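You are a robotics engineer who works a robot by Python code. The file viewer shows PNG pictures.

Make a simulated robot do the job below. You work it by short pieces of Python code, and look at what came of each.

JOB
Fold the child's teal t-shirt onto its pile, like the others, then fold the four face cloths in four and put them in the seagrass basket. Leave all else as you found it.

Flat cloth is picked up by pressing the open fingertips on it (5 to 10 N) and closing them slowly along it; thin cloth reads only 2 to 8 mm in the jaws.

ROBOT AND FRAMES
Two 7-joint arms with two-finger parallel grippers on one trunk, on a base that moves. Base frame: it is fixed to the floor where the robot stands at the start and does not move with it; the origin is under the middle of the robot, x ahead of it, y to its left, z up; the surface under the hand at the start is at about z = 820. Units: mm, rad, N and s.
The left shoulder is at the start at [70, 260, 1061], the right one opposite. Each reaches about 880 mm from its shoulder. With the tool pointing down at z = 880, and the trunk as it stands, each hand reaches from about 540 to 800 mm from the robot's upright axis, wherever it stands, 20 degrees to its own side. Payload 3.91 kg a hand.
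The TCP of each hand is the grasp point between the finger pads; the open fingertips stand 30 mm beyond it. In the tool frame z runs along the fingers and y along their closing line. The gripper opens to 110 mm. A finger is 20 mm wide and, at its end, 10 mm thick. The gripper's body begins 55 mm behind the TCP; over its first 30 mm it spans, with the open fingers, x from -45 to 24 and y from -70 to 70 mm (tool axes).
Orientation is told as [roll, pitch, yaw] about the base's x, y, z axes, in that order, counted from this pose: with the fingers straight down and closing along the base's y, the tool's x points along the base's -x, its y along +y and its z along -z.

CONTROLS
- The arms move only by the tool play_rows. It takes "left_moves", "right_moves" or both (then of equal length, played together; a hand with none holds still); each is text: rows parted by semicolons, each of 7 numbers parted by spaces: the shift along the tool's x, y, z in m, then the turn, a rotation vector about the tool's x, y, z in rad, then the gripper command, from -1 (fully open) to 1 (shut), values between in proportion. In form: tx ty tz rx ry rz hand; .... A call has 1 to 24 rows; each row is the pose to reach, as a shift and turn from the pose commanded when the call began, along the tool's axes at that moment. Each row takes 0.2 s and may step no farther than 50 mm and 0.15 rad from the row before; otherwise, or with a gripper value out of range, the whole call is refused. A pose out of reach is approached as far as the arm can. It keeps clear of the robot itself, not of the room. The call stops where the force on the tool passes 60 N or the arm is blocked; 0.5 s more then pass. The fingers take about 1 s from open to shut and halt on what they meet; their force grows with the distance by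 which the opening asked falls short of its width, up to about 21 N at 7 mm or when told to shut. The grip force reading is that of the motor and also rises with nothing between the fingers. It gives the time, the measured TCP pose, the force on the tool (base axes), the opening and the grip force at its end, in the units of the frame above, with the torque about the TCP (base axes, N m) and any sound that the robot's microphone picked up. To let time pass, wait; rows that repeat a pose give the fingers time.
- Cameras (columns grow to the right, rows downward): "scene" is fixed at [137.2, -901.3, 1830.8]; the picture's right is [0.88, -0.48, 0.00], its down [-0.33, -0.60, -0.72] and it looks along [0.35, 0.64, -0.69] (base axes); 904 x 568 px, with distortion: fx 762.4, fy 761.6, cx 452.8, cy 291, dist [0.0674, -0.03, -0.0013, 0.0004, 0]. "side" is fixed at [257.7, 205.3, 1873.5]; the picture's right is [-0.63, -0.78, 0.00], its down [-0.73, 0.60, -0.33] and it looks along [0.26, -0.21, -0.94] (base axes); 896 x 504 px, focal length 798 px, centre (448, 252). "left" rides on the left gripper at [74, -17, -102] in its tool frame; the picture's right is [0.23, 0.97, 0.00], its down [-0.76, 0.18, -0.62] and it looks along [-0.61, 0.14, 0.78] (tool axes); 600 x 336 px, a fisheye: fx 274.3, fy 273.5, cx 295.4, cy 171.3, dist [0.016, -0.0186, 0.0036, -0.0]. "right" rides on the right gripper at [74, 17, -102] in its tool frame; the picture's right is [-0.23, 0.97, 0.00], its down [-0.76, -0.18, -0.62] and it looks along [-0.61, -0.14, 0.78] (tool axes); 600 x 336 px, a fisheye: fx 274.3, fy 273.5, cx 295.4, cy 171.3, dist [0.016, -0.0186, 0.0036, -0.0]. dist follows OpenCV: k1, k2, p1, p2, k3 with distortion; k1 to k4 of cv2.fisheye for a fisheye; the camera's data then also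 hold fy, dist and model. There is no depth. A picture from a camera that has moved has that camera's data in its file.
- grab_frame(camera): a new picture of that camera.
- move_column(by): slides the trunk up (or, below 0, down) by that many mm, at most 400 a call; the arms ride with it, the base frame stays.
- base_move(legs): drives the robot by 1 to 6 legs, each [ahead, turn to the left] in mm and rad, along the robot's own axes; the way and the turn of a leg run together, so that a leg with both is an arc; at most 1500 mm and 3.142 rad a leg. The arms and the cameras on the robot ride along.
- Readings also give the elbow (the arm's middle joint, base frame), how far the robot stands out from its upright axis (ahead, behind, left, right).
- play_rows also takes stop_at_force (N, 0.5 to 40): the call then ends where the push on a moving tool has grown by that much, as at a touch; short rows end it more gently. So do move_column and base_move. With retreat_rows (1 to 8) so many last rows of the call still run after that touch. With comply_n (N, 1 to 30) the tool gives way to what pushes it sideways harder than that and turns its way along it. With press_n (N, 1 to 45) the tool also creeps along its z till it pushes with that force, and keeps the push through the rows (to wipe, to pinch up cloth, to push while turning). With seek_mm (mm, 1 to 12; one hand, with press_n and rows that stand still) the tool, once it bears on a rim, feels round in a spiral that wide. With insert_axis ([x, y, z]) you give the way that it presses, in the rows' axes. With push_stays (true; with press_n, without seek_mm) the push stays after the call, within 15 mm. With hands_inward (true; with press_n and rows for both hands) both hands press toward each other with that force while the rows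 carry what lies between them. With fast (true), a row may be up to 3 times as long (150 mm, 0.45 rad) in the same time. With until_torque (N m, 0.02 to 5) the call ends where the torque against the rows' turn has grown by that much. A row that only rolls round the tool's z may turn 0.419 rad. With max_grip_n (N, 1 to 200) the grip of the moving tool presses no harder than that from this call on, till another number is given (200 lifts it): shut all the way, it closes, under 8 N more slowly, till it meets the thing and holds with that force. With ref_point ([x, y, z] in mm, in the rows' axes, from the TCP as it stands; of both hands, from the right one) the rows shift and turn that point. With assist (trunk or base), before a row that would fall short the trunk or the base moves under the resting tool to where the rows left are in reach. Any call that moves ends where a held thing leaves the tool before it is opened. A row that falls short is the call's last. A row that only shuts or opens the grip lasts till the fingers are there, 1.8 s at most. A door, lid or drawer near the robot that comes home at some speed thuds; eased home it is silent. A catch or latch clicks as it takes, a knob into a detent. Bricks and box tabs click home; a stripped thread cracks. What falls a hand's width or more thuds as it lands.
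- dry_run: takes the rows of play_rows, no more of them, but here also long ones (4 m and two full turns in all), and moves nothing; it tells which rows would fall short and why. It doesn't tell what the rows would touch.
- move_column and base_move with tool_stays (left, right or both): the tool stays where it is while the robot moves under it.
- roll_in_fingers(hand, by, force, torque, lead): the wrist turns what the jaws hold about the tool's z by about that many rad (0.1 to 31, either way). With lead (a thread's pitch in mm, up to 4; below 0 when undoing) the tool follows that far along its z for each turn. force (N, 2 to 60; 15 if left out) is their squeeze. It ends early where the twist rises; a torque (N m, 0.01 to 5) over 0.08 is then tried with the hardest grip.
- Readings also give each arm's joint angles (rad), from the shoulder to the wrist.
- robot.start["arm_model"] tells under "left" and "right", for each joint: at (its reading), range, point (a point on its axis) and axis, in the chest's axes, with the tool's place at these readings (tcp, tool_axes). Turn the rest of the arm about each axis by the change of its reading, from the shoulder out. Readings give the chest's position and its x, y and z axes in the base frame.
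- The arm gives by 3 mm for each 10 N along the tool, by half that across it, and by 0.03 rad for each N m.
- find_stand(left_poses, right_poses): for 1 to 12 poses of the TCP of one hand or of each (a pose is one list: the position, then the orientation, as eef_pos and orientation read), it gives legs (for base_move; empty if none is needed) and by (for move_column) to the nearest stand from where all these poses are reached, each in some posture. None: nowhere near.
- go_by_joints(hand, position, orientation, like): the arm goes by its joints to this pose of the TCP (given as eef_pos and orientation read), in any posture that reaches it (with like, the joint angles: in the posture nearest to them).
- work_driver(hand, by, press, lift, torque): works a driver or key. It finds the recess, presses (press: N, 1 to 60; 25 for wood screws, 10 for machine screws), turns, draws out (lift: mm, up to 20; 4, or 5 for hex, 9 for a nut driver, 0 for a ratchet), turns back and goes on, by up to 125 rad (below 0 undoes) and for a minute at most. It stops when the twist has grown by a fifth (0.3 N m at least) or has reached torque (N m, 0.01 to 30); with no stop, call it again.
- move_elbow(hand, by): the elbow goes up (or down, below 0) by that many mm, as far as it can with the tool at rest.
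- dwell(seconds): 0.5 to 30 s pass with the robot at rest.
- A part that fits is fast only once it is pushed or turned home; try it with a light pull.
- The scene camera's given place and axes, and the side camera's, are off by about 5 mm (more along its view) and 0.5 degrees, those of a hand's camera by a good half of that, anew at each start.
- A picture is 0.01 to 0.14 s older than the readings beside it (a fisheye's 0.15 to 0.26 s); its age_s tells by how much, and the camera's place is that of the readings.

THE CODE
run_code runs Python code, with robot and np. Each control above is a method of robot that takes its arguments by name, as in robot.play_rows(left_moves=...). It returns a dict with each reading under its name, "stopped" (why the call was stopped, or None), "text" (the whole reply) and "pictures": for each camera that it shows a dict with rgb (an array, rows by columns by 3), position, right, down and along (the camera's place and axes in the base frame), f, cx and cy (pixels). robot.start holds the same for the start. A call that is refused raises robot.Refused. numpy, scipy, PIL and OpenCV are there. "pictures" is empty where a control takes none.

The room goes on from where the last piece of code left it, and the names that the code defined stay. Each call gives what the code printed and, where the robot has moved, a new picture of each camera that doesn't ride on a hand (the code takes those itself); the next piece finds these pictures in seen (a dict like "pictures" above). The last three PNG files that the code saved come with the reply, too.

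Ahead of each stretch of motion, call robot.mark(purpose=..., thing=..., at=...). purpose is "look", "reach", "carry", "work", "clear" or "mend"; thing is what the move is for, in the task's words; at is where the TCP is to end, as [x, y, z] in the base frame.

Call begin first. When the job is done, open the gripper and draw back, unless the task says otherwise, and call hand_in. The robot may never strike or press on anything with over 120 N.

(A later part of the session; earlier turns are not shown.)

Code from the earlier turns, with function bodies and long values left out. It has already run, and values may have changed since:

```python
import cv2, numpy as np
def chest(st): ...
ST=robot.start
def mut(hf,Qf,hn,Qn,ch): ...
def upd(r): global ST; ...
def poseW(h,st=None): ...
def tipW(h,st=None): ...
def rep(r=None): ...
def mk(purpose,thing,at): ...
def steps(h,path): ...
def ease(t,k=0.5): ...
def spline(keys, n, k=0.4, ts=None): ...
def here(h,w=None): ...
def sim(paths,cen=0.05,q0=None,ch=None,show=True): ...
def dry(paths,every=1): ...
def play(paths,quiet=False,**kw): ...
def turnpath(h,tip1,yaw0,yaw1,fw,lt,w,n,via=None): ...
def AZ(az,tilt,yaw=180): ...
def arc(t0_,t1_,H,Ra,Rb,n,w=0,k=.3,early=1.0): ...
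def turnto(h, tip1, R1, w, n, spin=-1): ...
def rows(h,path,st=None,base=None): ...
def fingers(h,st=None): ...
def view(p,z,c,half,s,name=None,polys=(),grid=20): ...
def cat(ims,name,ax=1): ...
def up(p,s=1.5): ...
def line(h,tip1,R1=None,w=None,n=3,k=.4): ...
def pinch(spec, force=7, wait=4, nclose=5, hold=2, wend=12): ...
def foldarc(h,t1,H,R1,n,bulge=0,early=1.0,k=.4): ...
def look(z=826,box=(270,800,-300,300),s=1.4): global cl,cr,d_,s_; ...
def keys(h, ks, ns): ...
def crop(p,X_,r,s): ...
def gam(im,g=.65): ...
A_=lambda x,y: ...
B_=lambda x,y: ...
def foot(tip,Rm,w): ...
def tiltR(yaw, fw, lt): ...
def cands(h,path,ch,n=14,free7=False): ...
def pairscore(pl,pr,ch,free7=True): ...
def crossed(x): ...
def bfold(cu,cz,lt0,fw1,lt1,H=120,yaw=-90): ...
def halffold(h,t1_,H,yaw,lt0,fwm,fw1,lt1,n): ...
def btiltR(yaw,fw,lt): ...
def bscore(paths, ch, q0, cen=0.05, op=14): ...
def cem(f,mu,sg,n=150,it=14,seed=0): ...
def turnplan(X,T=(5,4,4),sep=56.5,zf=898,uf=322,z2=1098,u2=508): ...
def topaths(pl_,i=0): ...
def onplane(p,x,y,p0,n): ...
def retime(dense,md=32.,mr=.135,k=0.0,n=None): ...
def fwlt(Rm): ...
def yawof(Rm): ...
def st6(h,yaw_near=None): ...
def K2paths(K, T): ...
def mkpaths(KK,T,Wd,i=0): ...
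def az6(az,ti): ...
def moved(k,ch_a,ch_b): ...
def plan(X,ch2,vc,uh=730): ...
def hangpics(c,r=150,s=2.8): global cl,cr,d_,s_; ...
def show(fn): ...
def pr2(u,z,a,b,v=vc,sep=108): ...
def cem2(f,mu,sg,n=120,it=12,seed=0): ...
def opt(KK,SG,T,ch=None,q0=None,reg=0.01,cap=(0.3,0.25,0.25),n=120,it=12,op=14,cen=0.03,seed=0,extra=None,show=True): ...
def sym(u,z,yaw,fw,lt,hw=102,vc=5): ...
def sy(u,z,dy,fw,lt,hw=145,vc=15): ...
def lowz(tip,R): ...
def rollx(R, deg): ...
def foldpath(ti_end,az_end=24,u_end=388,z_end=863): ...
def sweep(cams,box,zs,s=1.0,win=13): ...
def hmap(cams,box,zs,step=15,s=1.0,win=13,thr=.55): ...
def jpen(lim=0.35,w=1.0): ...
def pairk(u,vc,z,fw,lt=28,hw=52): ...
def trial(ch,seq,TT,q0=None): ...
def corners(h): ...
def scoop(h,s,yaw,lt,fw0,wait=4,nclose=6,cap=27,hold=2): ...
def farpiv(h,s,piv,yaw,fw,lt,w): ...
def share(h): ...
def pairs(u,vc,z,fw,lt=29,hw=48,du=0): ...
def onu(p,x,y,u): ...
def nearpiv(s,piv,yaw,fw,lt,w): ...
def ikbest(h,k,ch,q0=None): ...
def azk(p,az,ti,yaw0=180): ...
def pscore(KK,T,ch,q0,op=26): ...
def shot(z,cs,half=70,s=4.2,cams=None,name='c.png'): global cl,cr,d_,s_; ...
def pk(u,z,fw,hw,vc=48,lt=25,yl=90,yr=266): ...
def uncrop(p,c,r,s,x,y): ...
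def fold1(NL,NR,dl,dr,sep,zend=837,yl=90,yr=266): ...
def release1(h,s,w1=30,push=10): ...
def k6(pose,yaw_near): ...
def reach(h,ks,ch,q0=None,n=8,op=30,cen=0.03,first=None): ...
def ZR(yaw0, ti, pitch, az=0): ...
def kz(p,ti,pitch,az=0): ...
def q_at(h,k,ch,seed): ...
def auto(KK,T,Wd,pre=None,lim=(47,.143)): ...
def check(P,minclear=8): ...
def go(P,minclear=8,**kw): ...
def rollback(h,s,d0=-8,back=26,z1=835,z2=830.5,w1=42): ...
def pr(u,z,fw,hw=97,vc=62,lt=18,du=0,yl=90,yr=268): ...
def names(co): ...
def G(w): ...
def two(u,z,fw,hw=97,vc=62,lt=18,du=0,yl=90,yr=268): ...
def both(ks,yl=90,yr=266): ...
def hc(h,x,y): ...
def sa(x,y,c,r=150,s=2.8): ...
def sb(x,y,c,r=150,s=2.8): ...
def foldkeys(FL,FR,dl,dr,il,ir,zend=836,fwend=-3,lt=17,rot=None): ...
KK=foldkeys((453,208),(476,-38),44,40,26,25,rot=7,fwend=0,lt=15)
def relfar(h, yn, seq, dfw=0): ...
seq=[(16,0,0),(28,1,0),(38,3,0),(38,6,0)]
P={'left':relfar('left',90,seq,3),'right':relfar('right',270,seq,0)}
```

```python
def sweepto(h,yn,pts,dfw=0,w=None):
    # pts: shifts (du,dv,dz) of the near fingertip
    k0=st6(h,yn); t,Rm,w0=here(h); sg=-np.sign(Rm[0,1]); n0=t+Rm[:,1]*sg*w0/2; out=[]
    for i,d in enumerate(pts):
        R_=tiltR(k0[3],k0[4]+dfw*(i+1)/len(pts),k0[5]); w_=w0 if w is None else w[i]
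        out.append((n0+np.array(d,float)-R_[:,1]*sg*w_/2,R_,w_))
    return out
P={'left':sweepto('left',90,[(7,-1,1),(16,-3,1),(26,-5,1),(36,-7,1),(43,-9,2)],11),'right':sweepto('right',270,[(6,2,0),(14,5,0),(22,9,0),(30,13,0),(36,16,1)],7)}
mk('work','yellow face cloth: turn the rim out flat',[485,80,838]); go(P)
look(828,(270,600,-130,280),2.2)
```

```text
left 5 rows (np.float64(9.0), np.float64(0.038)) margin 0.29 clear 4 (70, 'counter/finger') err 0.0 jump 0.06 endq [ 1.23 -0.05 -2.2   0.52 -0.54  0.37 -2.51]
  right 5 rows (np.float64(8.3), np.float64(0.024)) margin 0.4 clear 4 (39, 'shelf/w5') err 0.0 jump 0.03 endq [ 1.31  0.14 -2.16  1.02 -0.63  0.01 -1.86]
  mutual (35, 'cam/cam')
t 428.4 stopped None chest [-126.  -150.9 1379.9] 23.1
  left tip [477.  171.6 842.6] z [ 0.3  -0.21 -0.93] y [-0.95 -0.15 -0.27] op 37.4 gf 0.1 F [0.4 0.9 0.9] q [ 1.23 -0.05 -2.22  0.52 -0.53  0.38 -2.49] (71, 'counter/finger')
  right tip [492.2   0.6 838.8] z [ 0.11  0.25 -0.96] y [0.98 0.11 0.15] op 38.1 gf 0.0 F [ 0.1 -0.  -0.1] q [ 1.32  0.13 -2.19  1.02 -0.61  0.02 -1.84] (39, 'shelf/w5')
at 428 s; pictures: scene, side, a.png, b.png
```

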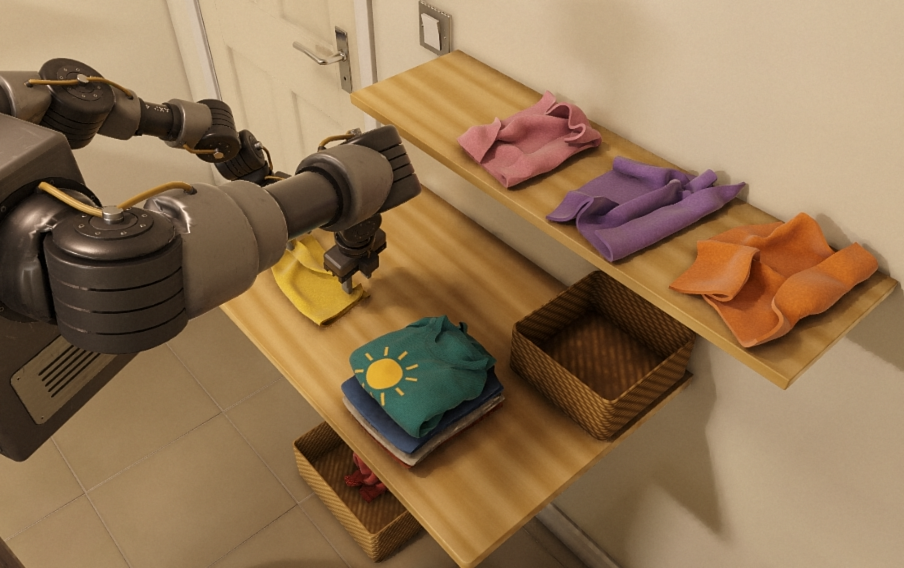

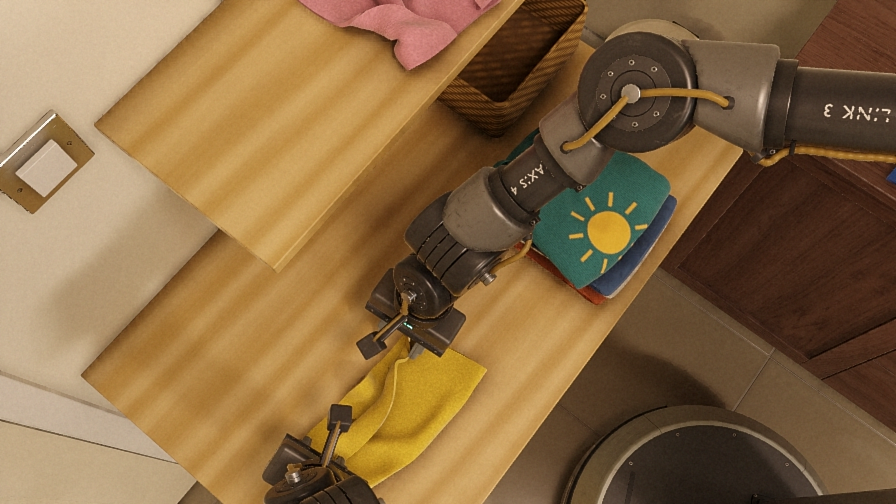

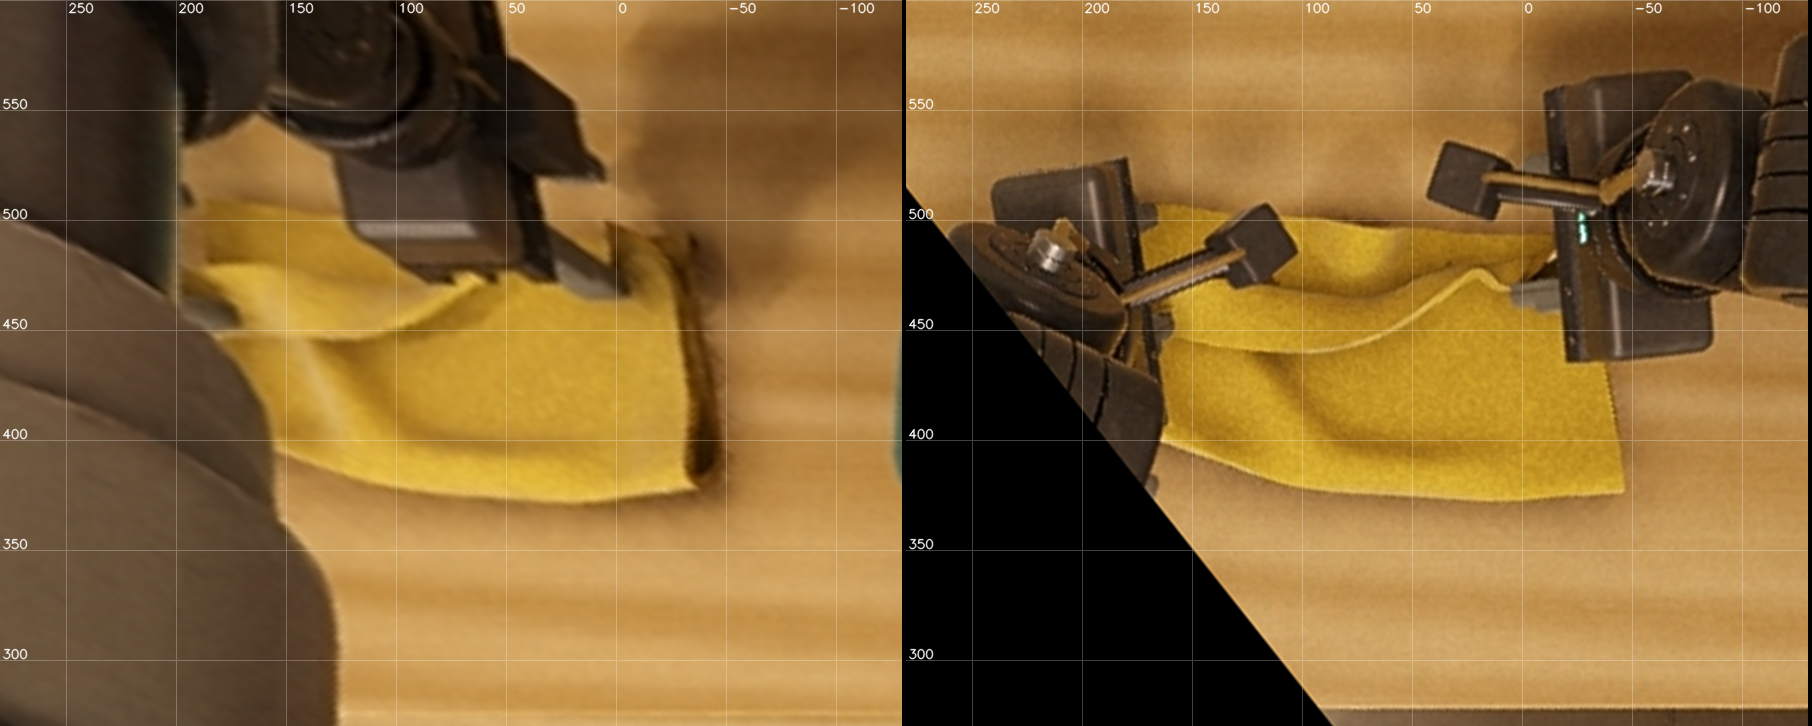

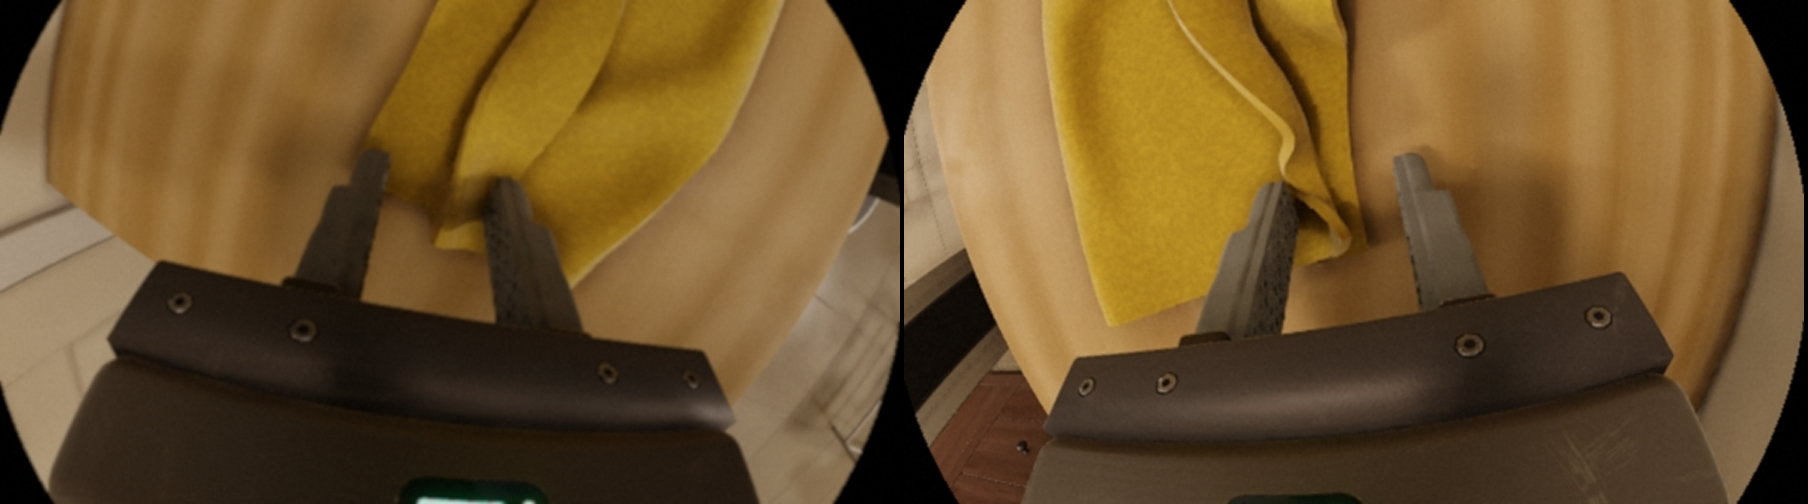

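```python
ch0=chest(ST); print(ch0)
for dz in (0,-60,-120):
    ch_=np.array(ch0,float); ch_[2]+=dz
    a=reach('left',[[440,160,860,88,12,-22],[427,150,830,86,10,-27],[459,153,832,86,4,-27]],ch_,first=st6('left',90))
    b=reach('right',[[455,30,860,272,10,22],[436,50,830,272,10,27],[466,50,832,272,4,27],[440,60,880,225,15,10],[435,78,830,180,25,0]],ch_,first=st6('right',270))
    print(dz,a,b,sep='\n  ')
```

```text
[-125.96 -150.9  1379.9     0.4 ]
0
  ([(0.35, 0, (89, 'counter/finger')), (0.32, 0, (59, 'counter/finger')), (0.01, 363, (25, 'counter/body'))], array([ 0.91, -0.39, -2.56,  0.04, -1.26,  1.54, -2.99]))
  ([(0.4, 0, (69, 'shelf/w5')), (0.49, 0, (59, 'counter/finger')), (0.51, 0, (63, 'shelf/w5')), (0.44, 0, (91, 'shelf/w5')), (0.21, 0, (64, 'counter/finger'))], array([ 1.06, -0.19, -1.68,  0.7 , -0.99, -0.72, -0.4 ]))
-60
  ([(0.41, 0, (89, 'counter/finger')), (0.36, 0, (59, 'counter/finger')), (0.01, 2, (64, 'counter/finger'))], array([ 1.25, -0.12, -2.56,  0.28, -0.28,  1.05, -2.32]))
  ([(0.44, 0, (67, 'shelf/w5')), (0.52, 0, (59, 'counter/finger')), (0.53, 0, (60, 'shelf/w5')), (0.37, 0, (95, 'shelf/w5')), (0.24, 0, (64, 'counter/finger'))], array([ 1.22, -0.17, -1.79,  0.91, -1.19, -0.61, -0.1 ]))
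-120
  ([(0.42, 0, (89, 'counter/finger')), (0.37, 0, (59, 'counter/finger')), (0.3, 0, (63, 'counter/finger'))], array([ 1.41, -0.05, -2.27,  0.51, -0.7 ,  0.89, -2.64]))
  ([(0.48, 0, (68, 'shelf/w5')), (0.56, 0, (59, 'counter/finger')), (0.57, 0, (59, 'shelf/w5')), (0.3, 0, (102, 'shelf/w5')), (0.18, 0, (64, 'counter/finger'))], array([ 1.39, -0.16, -1.89,  1.09, -1.28, -0.46,  0.12]))
at 428 s; pictures: none, as the robot has not moved
```

```python
def spread(h,yn,w1,n=6,wait=3,dfw=0,dv=0):
    # near finger stays (pins), the far finger opens away from it
    k0=st6(h,yn); t,Rm,w0=here(h); sg=-np.sign(Rm[0,1]); n0=t+Rm[:,1]*sg*w0/2; out=[(t,Rm,w0)]*wait
    for i in range(n):
        a=(i+1)/n; R_=tiltR(k0[3],k0[4]+dfw*a,k0[5]); w=w0+(w1-w0)*a
        out.append((n0+np.array([0,dv*a,0])-R_[:,1]*sg*w/2,R_,w))
    return out
for ltl in(16,19,22):
  for fwl in(9,11,13):
    print(ltl,fwl,reach('left',[[445,165,862,90,14,-16],[425,150,832,86,fwl,-ltl],[458,150,837,86,fwl,-ltl]],ch0,first=st6('left',90))[0])
```

```text
16 9 [(0.36, 0, (92, 'counter/finger')), (0.33, 0, (64, 'counter/finger')), (0.05, 0, (69, 'counter/finger'))]
16 11 [(0.36, 0, (92, 'counter/finger')), (0.36, 0, (63, 'counter/finger')), (0.22, 0, (68, 'counter/finger'))]
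16 13 [(0.36, 0, (92, 'counter/finger')), (0.37, 0, (62, 'counter/finger')), (0.3, 0, (67, 'counter/finger'))]
19 9 [(0.36, 0, (92, 'counter/finger')), (0.33, 0, (63, 'counter/finger')), (0.01, 1, (69, 'counter/finger'))]
19 11 [(0.36, 0, (92, 'counter/finger')), (0.36, 0, (62, 'counter/finger')), (0.18, 0, (67, 'counter/finger'))]
19 13 [(0.36, 0, (92, 'counter/finger')), (0.37, 0, (61, 'counter/finger')), (0.29, 0, (66, 'counter/finger'))]
22 9 [(0.36, 0, (92, 'counter/finger')), (0.33, 0, (63, 'counter/finger')), (0.01, 4, (69, 'counter/finger'))]
22 11 [(0.36, 0, (92, 'counter/finger')), (0.36, 0, (62, 'counter/finger')), (0.11, 0, (67, 'counter/finger'))]
22 13 [(0.36, 0, (92, 'counter/finger')), (0.36, 0, (61, 'counter/finger')), (0.26, 0, (66, 'counter/finger'))]
at 428 s; pictures: none, as the robot has not moved
```

```python
mk('mend','yellow face cloth: get the turned rim within reach',[477,171,842])
r=upd(robot.move_column(by=-115,tool_stays='both')); rep(r)
shot(834,[('left',(450,140)),('right',(450,40))],half=80,s=5)
```

```text
t 430.8 stopped None chest [-125.8 -151.2 1266.6] 23.1
  left tip [477.3 171.  842.4] z [ 0.3  -0.21 -0.93] y [-0.95 -0.15 -0.27] op 37.4 gf 0.0 F [0.7 0.9 0.9] q [ 1.48  0.12 -2.08  0.98 -0.7   0.22 -2.41] (71, 'counter/finger')
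  right tip [492.6   0.6 839.7] z [ 0.11  0.25 -0.96] y [0.98 0.11 0.15] op 38.1 gf 0.0 F [ 0.1 -0.1 -0.1] q [ 1.55  0.23 -2.12  1.32 -0.77 -0.   -1.72] (36, 'shelf/w5')
at 431 s; pictures: scene, side, c.png, b.png
```

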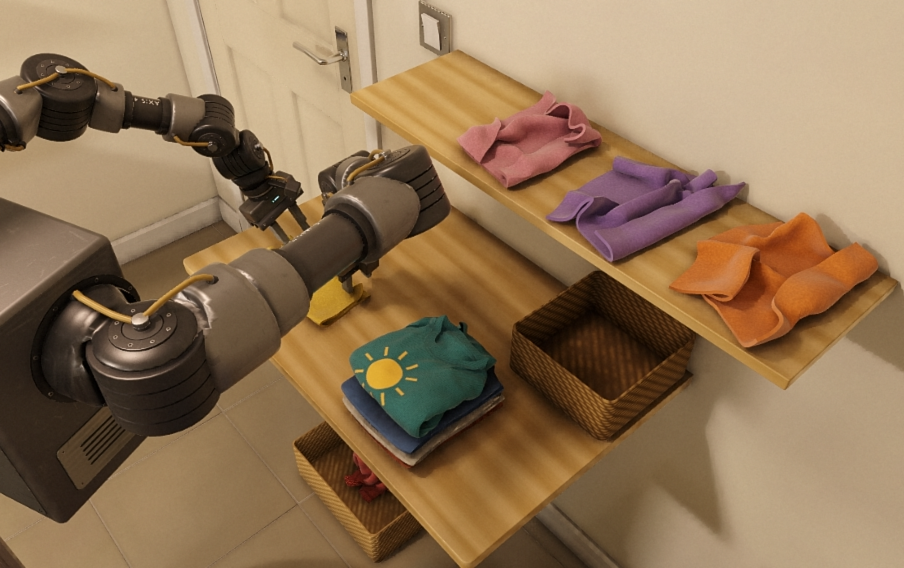

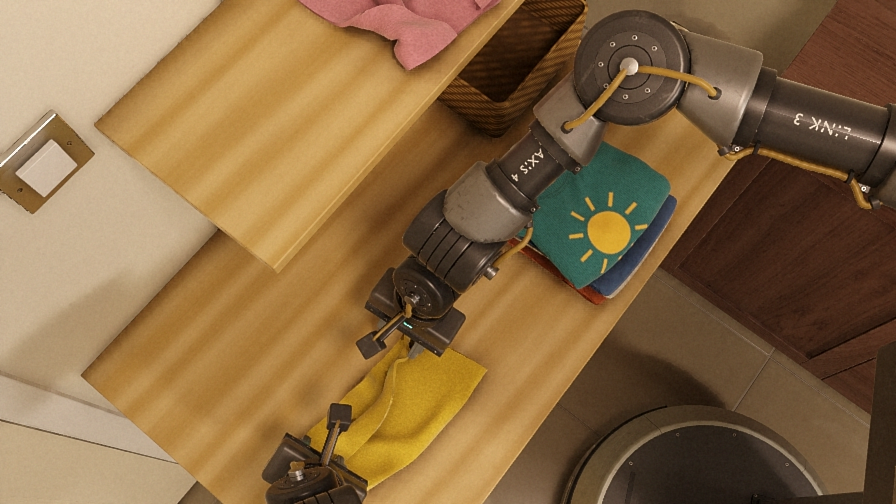

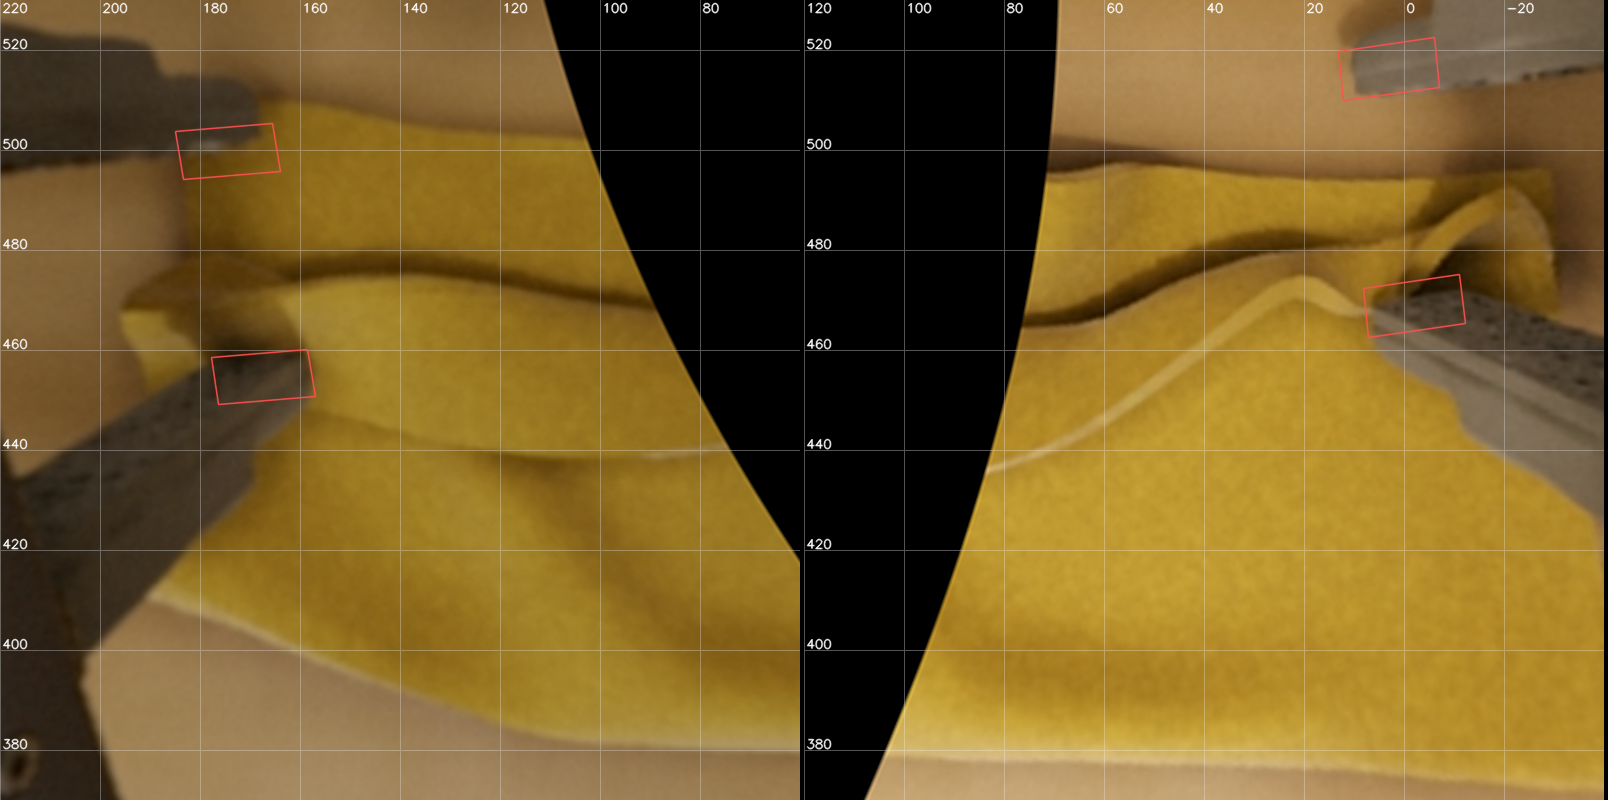

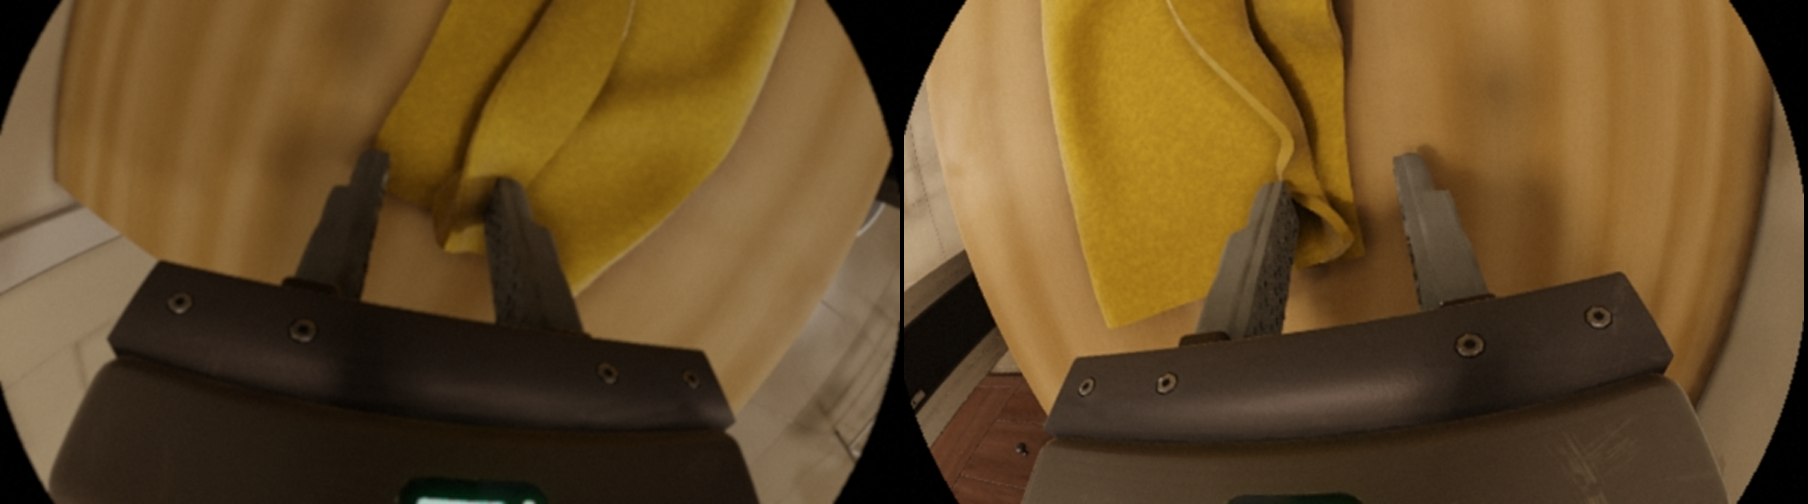

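```python
KK={'left':[st6('left',90),[470,169,858,92,16,-14],[440,158,856,88,10,-19],[429,151,837,86,7,-20]],
    'right':[st6('right',270),[480,4,858,276,7,17],[444,40,858,278,7,24],[433,52,838,280,7,26]]}
P=auto(KK,[2,3,3],[38,30,6,6])
mk('mend','yellow face cloth: set the fingers before its turned rim',[431,100,837]); go(P)
shot(832,[('left',(450,140)),('right',(450,50))],half=80,s=5)
```

```text
left 8 rows (np.float64(11.4), np.float64(0.056)) margin 0.44 clear 7 (69, 'counter/finger') err 0.0 jump 0.05 endq [ 1.49  0.12 -2.12  1.   -0.74  0.44 -2.56]
  right 8 rows (np.float64(20.0), np.float64(0.05)) margin 0.47 clear 0 (36, 'shelf/w5') err 0.0 jump 0.05 endq [ 1.48  0.26 -2.04  1.5  -0.62 -0.2  -1.72]
  mutual (8, 'cam/cam')
Traceback (most recent call last):
  File "code226", line 4, in <module>
    mk('mend','yellow face cloth: set the fingers before its turned rim',[431,100,837]); go(P)
                                                                                         ~~^^^
  File "code196", line 26, in go
    assert check(P,minclear),'check failed'
           ~~~~~^^^^^^^^^^^^
AssertionError: check failed
at 431 s; pictures: none, as the robot has not moved
```

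```python
KK={'left':[st6('left',90),[470,170,858,92,16,-16],[440,160,856,88,10,-23],[429,153,838,86,7,-25]],
    'right':[st6('right',270),[480,2,858,276,7,18],[444,36,858,276,7,25],[434,47,838,277,7,27]]}
P=auto(KK,[2,3,3],[38,30,6,6])
mk('mend','yellow face cloth: set the fingers before its turned rim',[431,100,837]); go(P)
shot(832,[('left',(450,140)),('right',(450,50))],half=80,s=5)
```

```text
left 8 rows (np.float64(11.2), np.float64(0.063)) margin 0.41 clear 7 (68, 'counter/finger') err 0.0 jump 0.06 endq [ 1.47  0.15 -2.11  0.95 -0.7   0.54 -2.59]
  right 8 rows (np.float64(19.7), np.float64(0.047)) margin 0.47 clear 0 (36, 'shelf/w5') err 0.0 jump 0.06 endq [ 1.47  0.28 -2.03  1.52 -0.61 -0.21 -1.69]
  mutual (32, 'cam/cam')
t 432.9 stopped None chest [-125.7 -151.3 1266.6] 23.1
  left tip [428.  153.2 837.4] z [ 0.12 -0.42 -0.9 ] y [-0.99  0.03 -0.15] op 5.5 gf 0.3 F [0.9 1.5 0.9] q [ 1.47  0.16 -2.11  0.97 -0.69  0.52 -2.58] (70, 'counter/finger')
  right tip [433.8  47.1 837.2] z [ 0.11  0.45 -0.88] y [0.98 0.08 0.16] op 6.0 gf 0.1 F [ 0.3 -0.2 -0.2] q [ 1.47  0.28 -2.04  1.52 -0.6  -0.21 -1.69] (69, 'counter/finger')
at 433 s; pictures: scene, side, c.png, b.png
```

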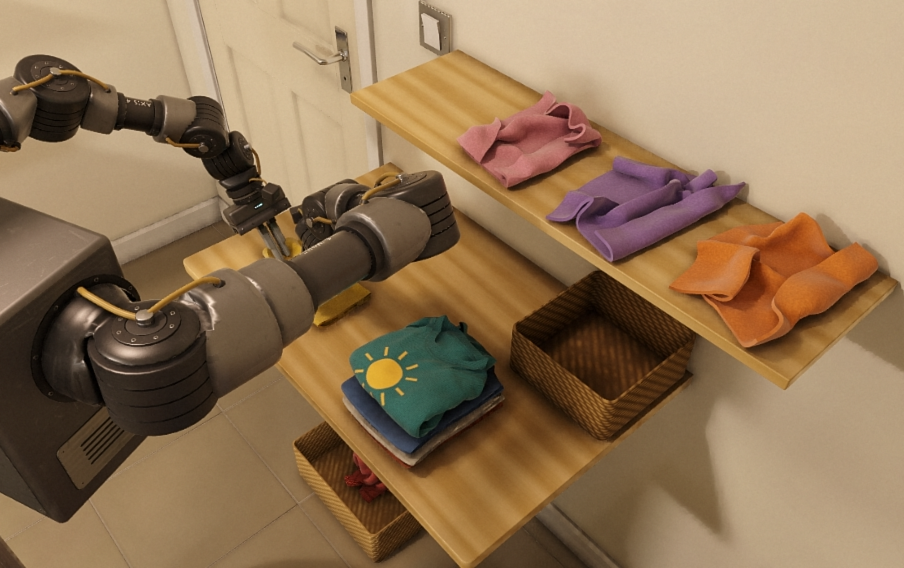

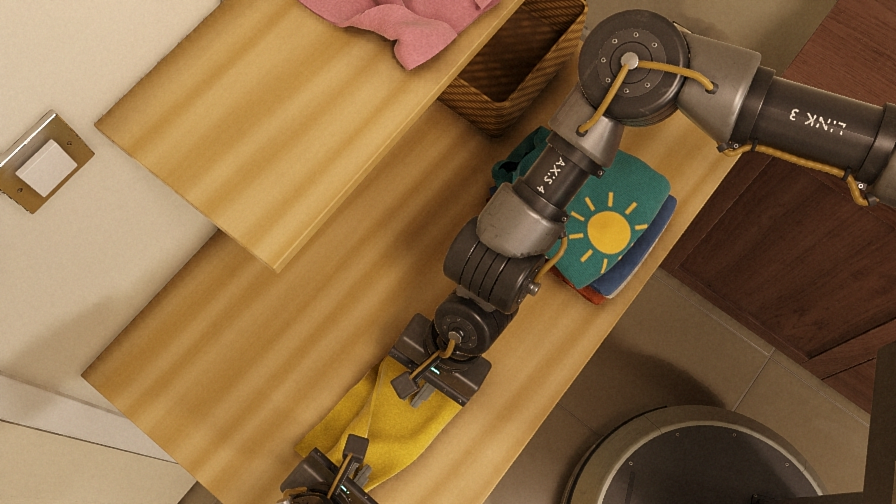

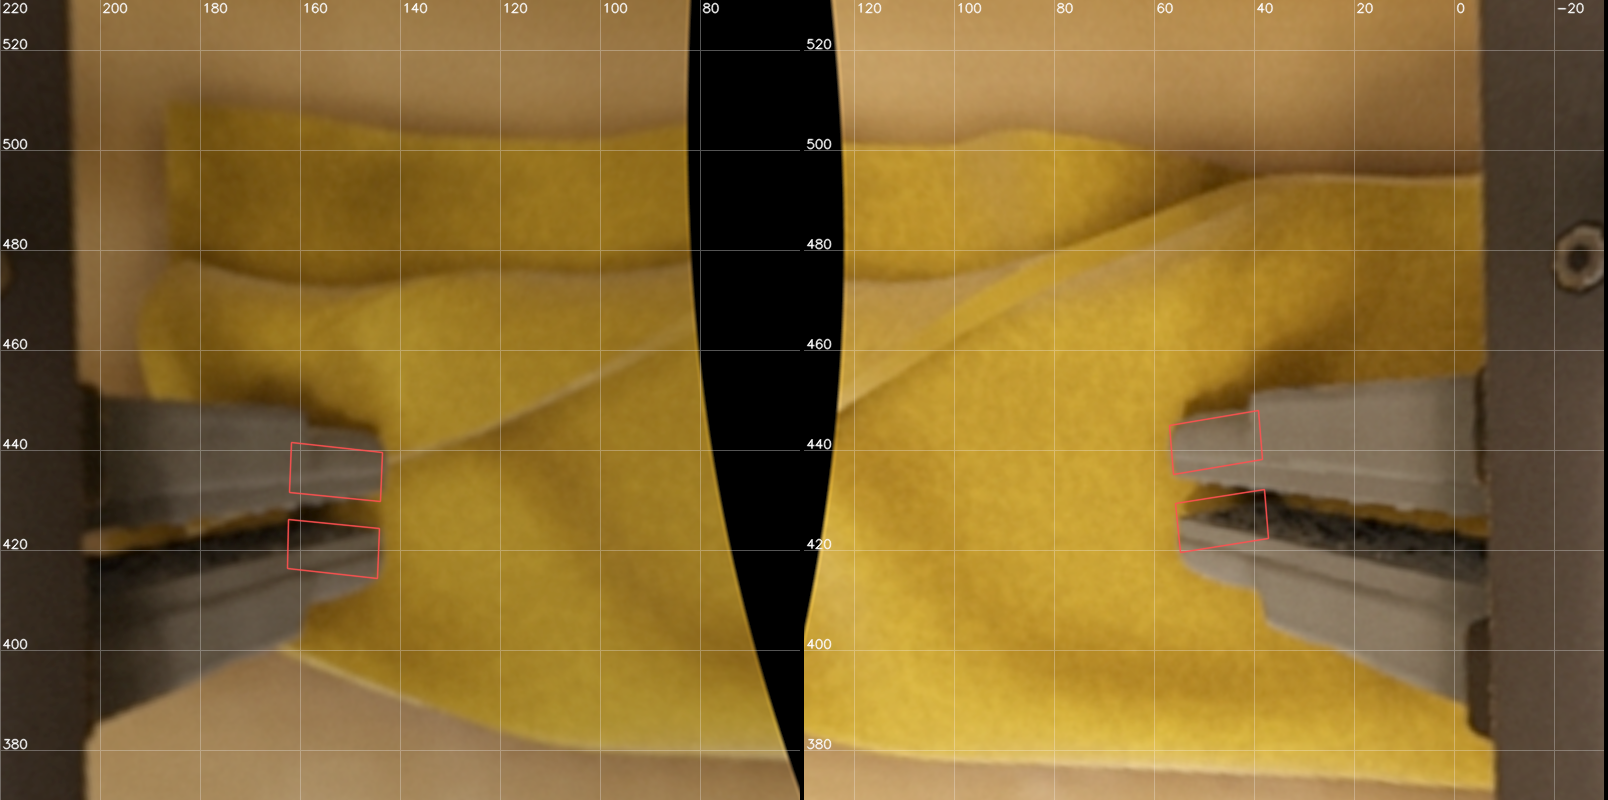

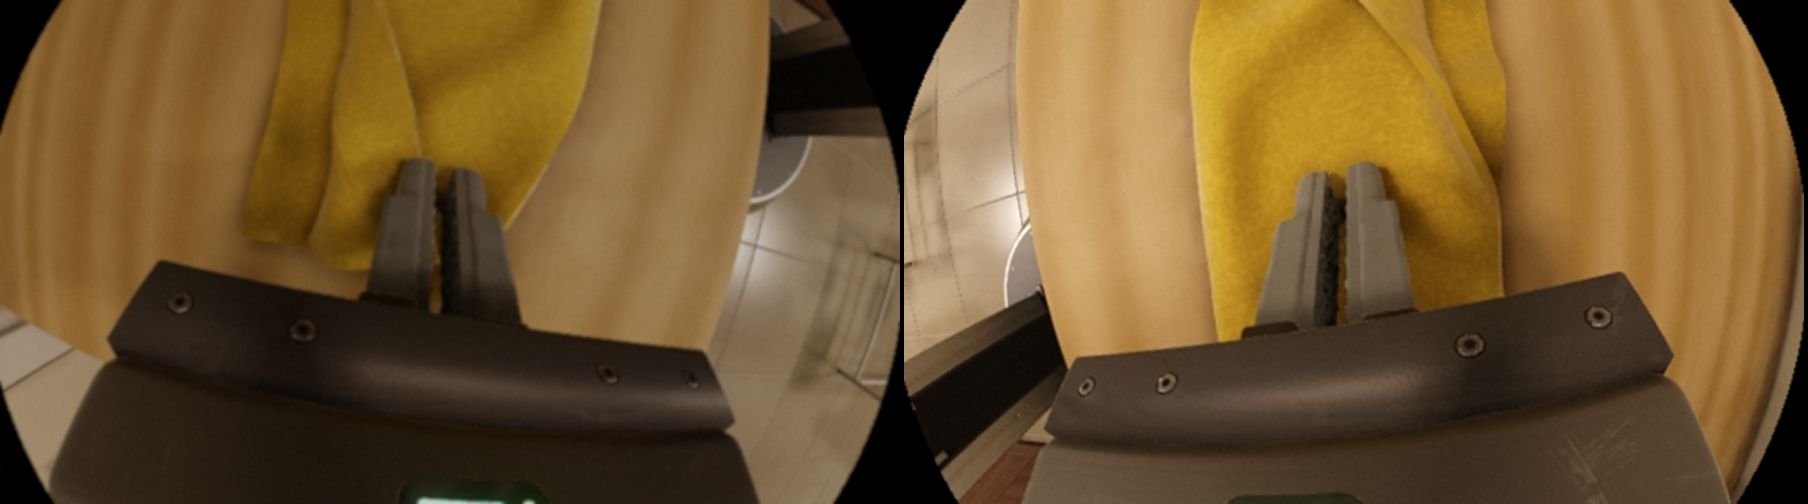

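```python
t,Rm,w=here('left'); tr_,Rr,wr=here('right')
Rl=tiltR(86,7,-25)
P={'left':[(np.array([426,153,846.]),Rl,6),(np.array([416,150,847.]),Rl,6),(np.array([413,149,839.]),Rl,6),(np.array([413,149,835.]),Rl,6)],
   'right':[(tr_+np.array([2,0,-1.]),Rr,6),(tr_+np.array([4,0,-2.]),Rr,6),(tr_+np.array([5,0,-3.]),Rr,6),(tr_+np.array([5,0,-4.]),Rr,6)]}
mk('mend','yellow face cloth: pin it and push the turned rim out',[450,149,833]); go(P)
shot(832,[('left',(450,140)),('right',(450,50))],half=80,s=5)
```

```text
left 4 rows (np.float64(10.5), np.float64(0.008)) margin 0.43 clear 3 (67, 'counter/finger') err 0.0 jump 0.07 endq [ 1.47  0.19 -2.09  1.06 -0.69  0.47 -2.56]
  right 4 rows (np.float64(2.2), np.float64(0.0)) margin 0.53 clear 3 (64, 'counter/finger') err 0.0 jump 0.01 endq [ 1.46  0.28 -2.03  1.49 -0.59 -0.2  -1.71]
  mutual (32, 'cam/cam')
t 434.2 stopped None chest [-126.1 -151.2 1266.6] 23.1
  left tip [413.3 149.1 835.3] z [ 0.11 -0.42 -0.9 ] y [-0.99  0.04 -0.14] op 5.5 gf 0.1 F [0.6 1.5 1. ] q [ 1.48  0.19 -2.1   1.06 -0.69  0.47 -2.56] (68, 'counter/finger')
  right tip [439.   47.2 834.1] z [ 0.11  0.45 -0.88] y [0.98 0.08 0.16] op 6.0 gf 0.2 F [ 0.1 -0.   0.3] q [ 1.46  0.28 -2.04  1.5  -0.59 -0.2  -1.7 ] (65, 'counter/finger')
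at 434 s; pictures: scene, side, c.png, b.png
```

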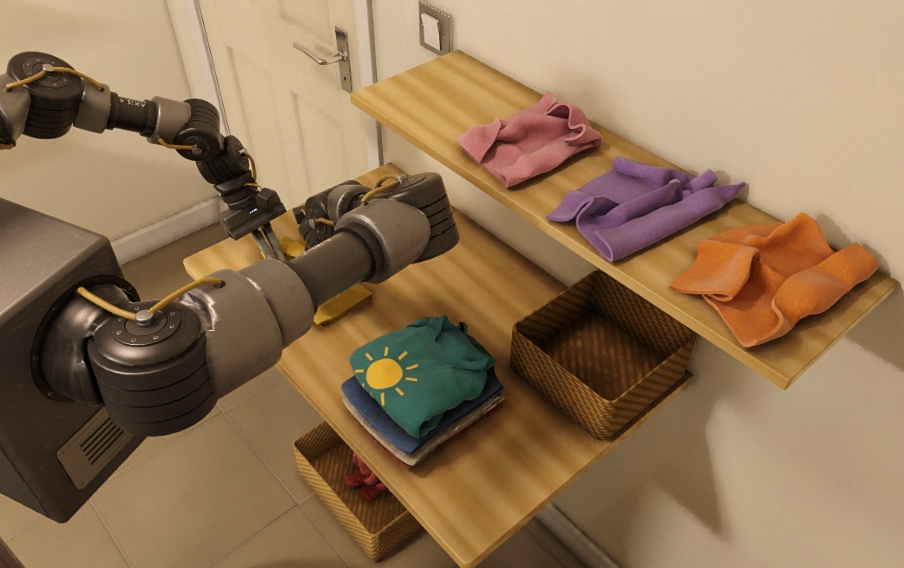

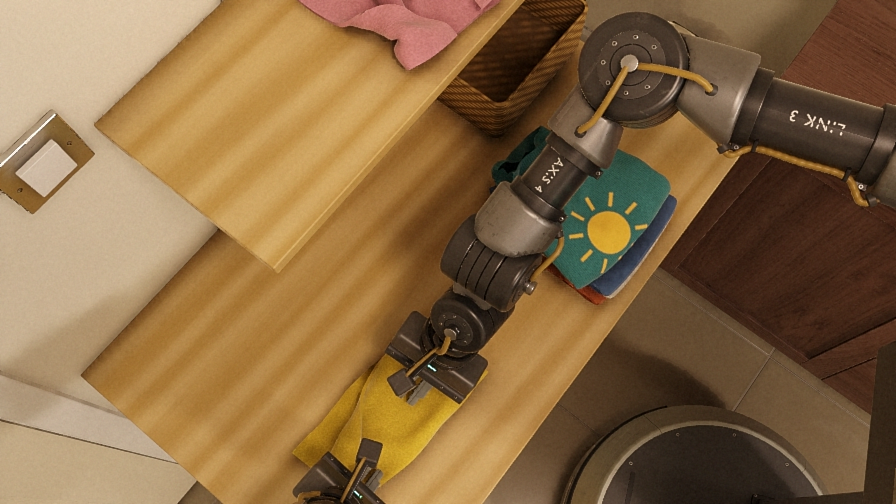

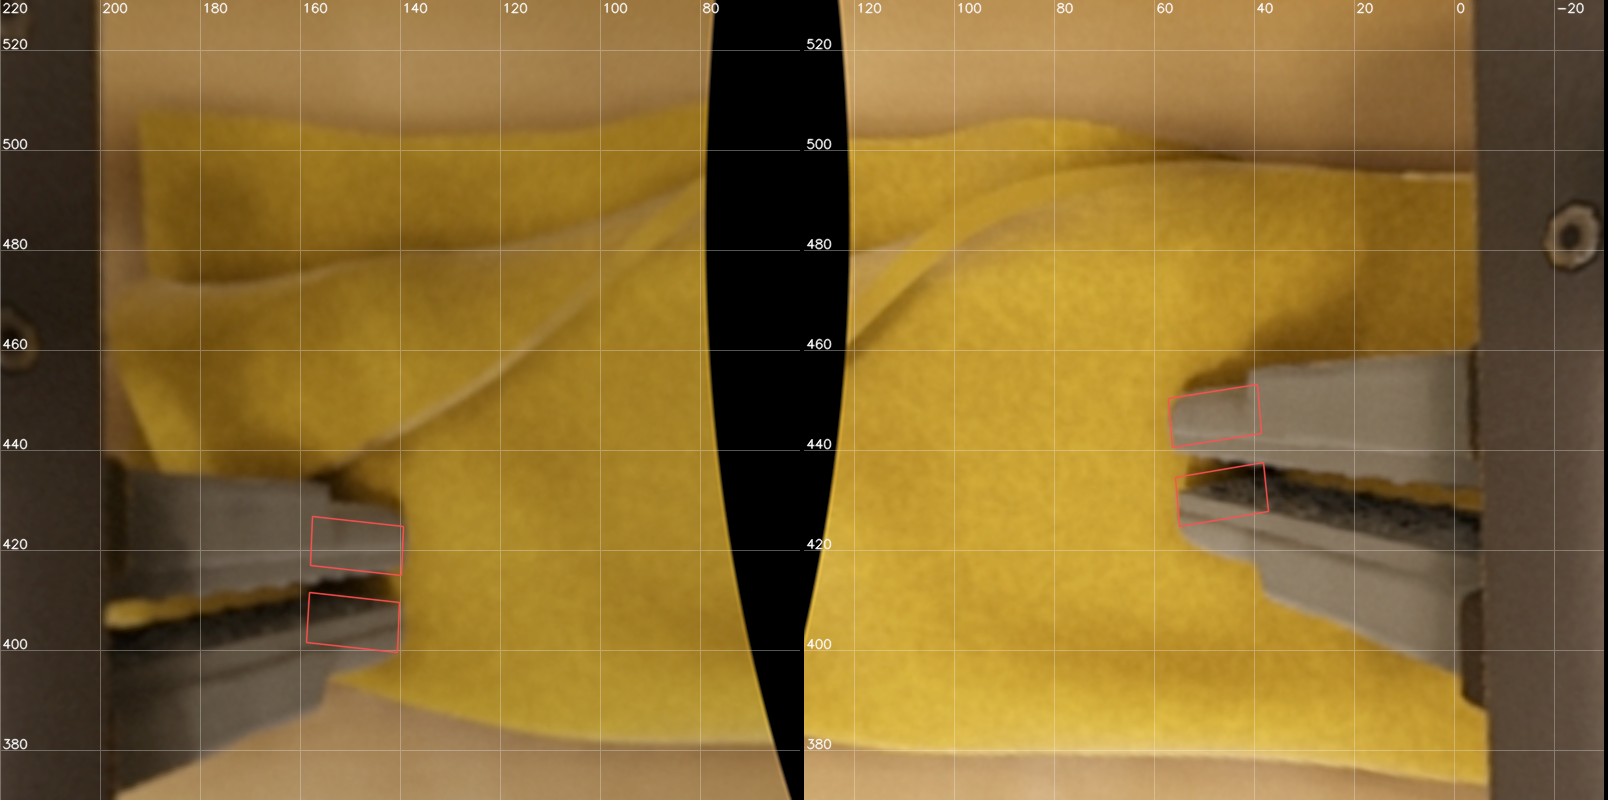

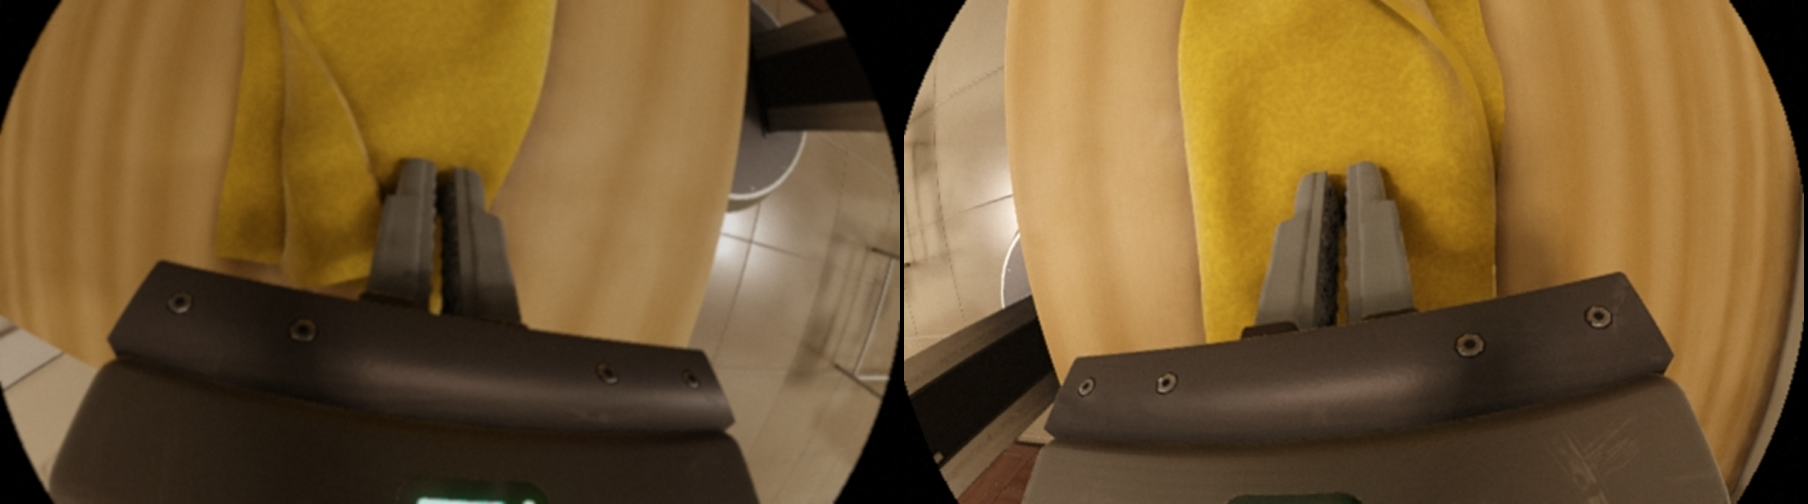

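```python
def spread(h,yn,w1,n=6,wait=3,dfw=0,dv=0,dyaw=0):
    k0=st6(h,yn); t,Rm,w0=here(h); sg=-np.sign(Rm[0,1]); lowx=-1 if Rm[2,0]>0 else 1
    off=lambda R_,w:R_@np.array([lowx*10,sg*(w/2+8),0]); n0=t+off(Rm,w0); out=[(t,Rm,w0)]*wait
    for i in range(n):
        a=(i+1)/n; R_=tiltR(k0[3]+dyaw*min(1,2*a),k0[4]+dfw*min(1,1.6*a),k0[5]); w=w0+(w1-w0)*a
        out.append((n0+np.array([0,dv*a,0])-off(R_,w),R_,w))
    return out
pl=spread('left',90,84,n=7,wait=2,dfw=1.0,dyaw=10)
for t,Rm,w in pl: print(t.round(1),round(w), 'far-near dz',round(-Rm[2,1]*(w+18),1))
P={'left':pl,'right':[here('right')]*len(pl)}
print(check(P))
```

```text
[413.3 149.1 835.3] 6 far-near dz 3.3
[413.3 149.1 835.3] 6 far-near dz 3.3
[419.3 149.6 835.9] 17 far-near dz 4.3
[425.4 150.6 836.3] 28 far-near dz 4.9
[431.4 152.2 836.4] 39 far-near dz 5.0
[437.1 153.6 836.7] 50 far-near dz 5.6
[442.7 154.2 837.2] 62 far-near dz 6.6
[448.2 154.9 837.7] 73 far-near dz 7.5
[453.8 155.6 838.2] 84 far-near dz 8.4
  left 9 rows (np.float64(6.1), np.float64(0.049)) margin 0.44 clear 1 (62, 'counter/finger') err 0.0 jump 0.05 endq [ 1.44  0.06 -2.12  0.76 -0.73  0.63 -2.48]
  right 9 rows (np.float64(0.0), np.float64(0.0)) margin 0.53 clear 8 (65, 'counter/finger') err 0.0 jump 0.0 endq [ 1.45  0.29 -2.02  1.49 -0.6  -0.2  -1.71]
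  mutual (30, 'cam/cam')
True
at 434 s; pictures: none, as the robot has not moved
```

```python
pl=spread('left',90,84,n=7,wait=3,dfw=0.3,dyaw=10)
P={'left':pl,'right':[here('right')]*len(pl)}
mk('mend','yellow face cloth: push the turned rim out',[454,155,833]); go(P,press_n=4)
shot(830,[('left',(450,140)),('right',(450,50))],half=80,s=5)
```

```text
left 10 rows (np.float64(6.2), np.float64(0.05)) margin 0.43 clear 2 (62, 'counter/finger') err 0.0 jump 0.05 endq [ 1.44  0.05 -2.14  0.73 -0.73  0.65 -2.48]
  right 10 rows (np.float64(0.0), np.float64(0.0)) margin 0.53 clear 9 (65, 'counter/finger') err 0.0 jump 0.0 endq [ 1.45  0.29 -2.02  1.49 -0.61 -0.2  -1.72]
  mutual (30, 'cam/cam')
t 436.7 stopped None chest [-126.4 -151.8 1266.5] 23.1
  left tip [454.  153.4 833.4] z [ 0.11 -0.42 -0.9 ] y [-0.99 -0.12 -0.06] op 84.2 gf 0.4 F [0.1 1.2 2.4] q [ 1.43  0.03 -2.15  0.7  -0.72  0.68 -2.48] (64, 'counter/finger')
  right tip [439.1  48.  831.9] z [ 0.11  0.46 -0.88] y [0.98 0.08 0.17] op 6.0 gf 0.0 F [ 0.  -0.7  3.3] q [ 1.46  0.28 -2.04  1.49 -0.59 -0.2  -1.71] (63, 'counter/finger')
at 437 s; pictures: scene, side, c.png, b.png
```

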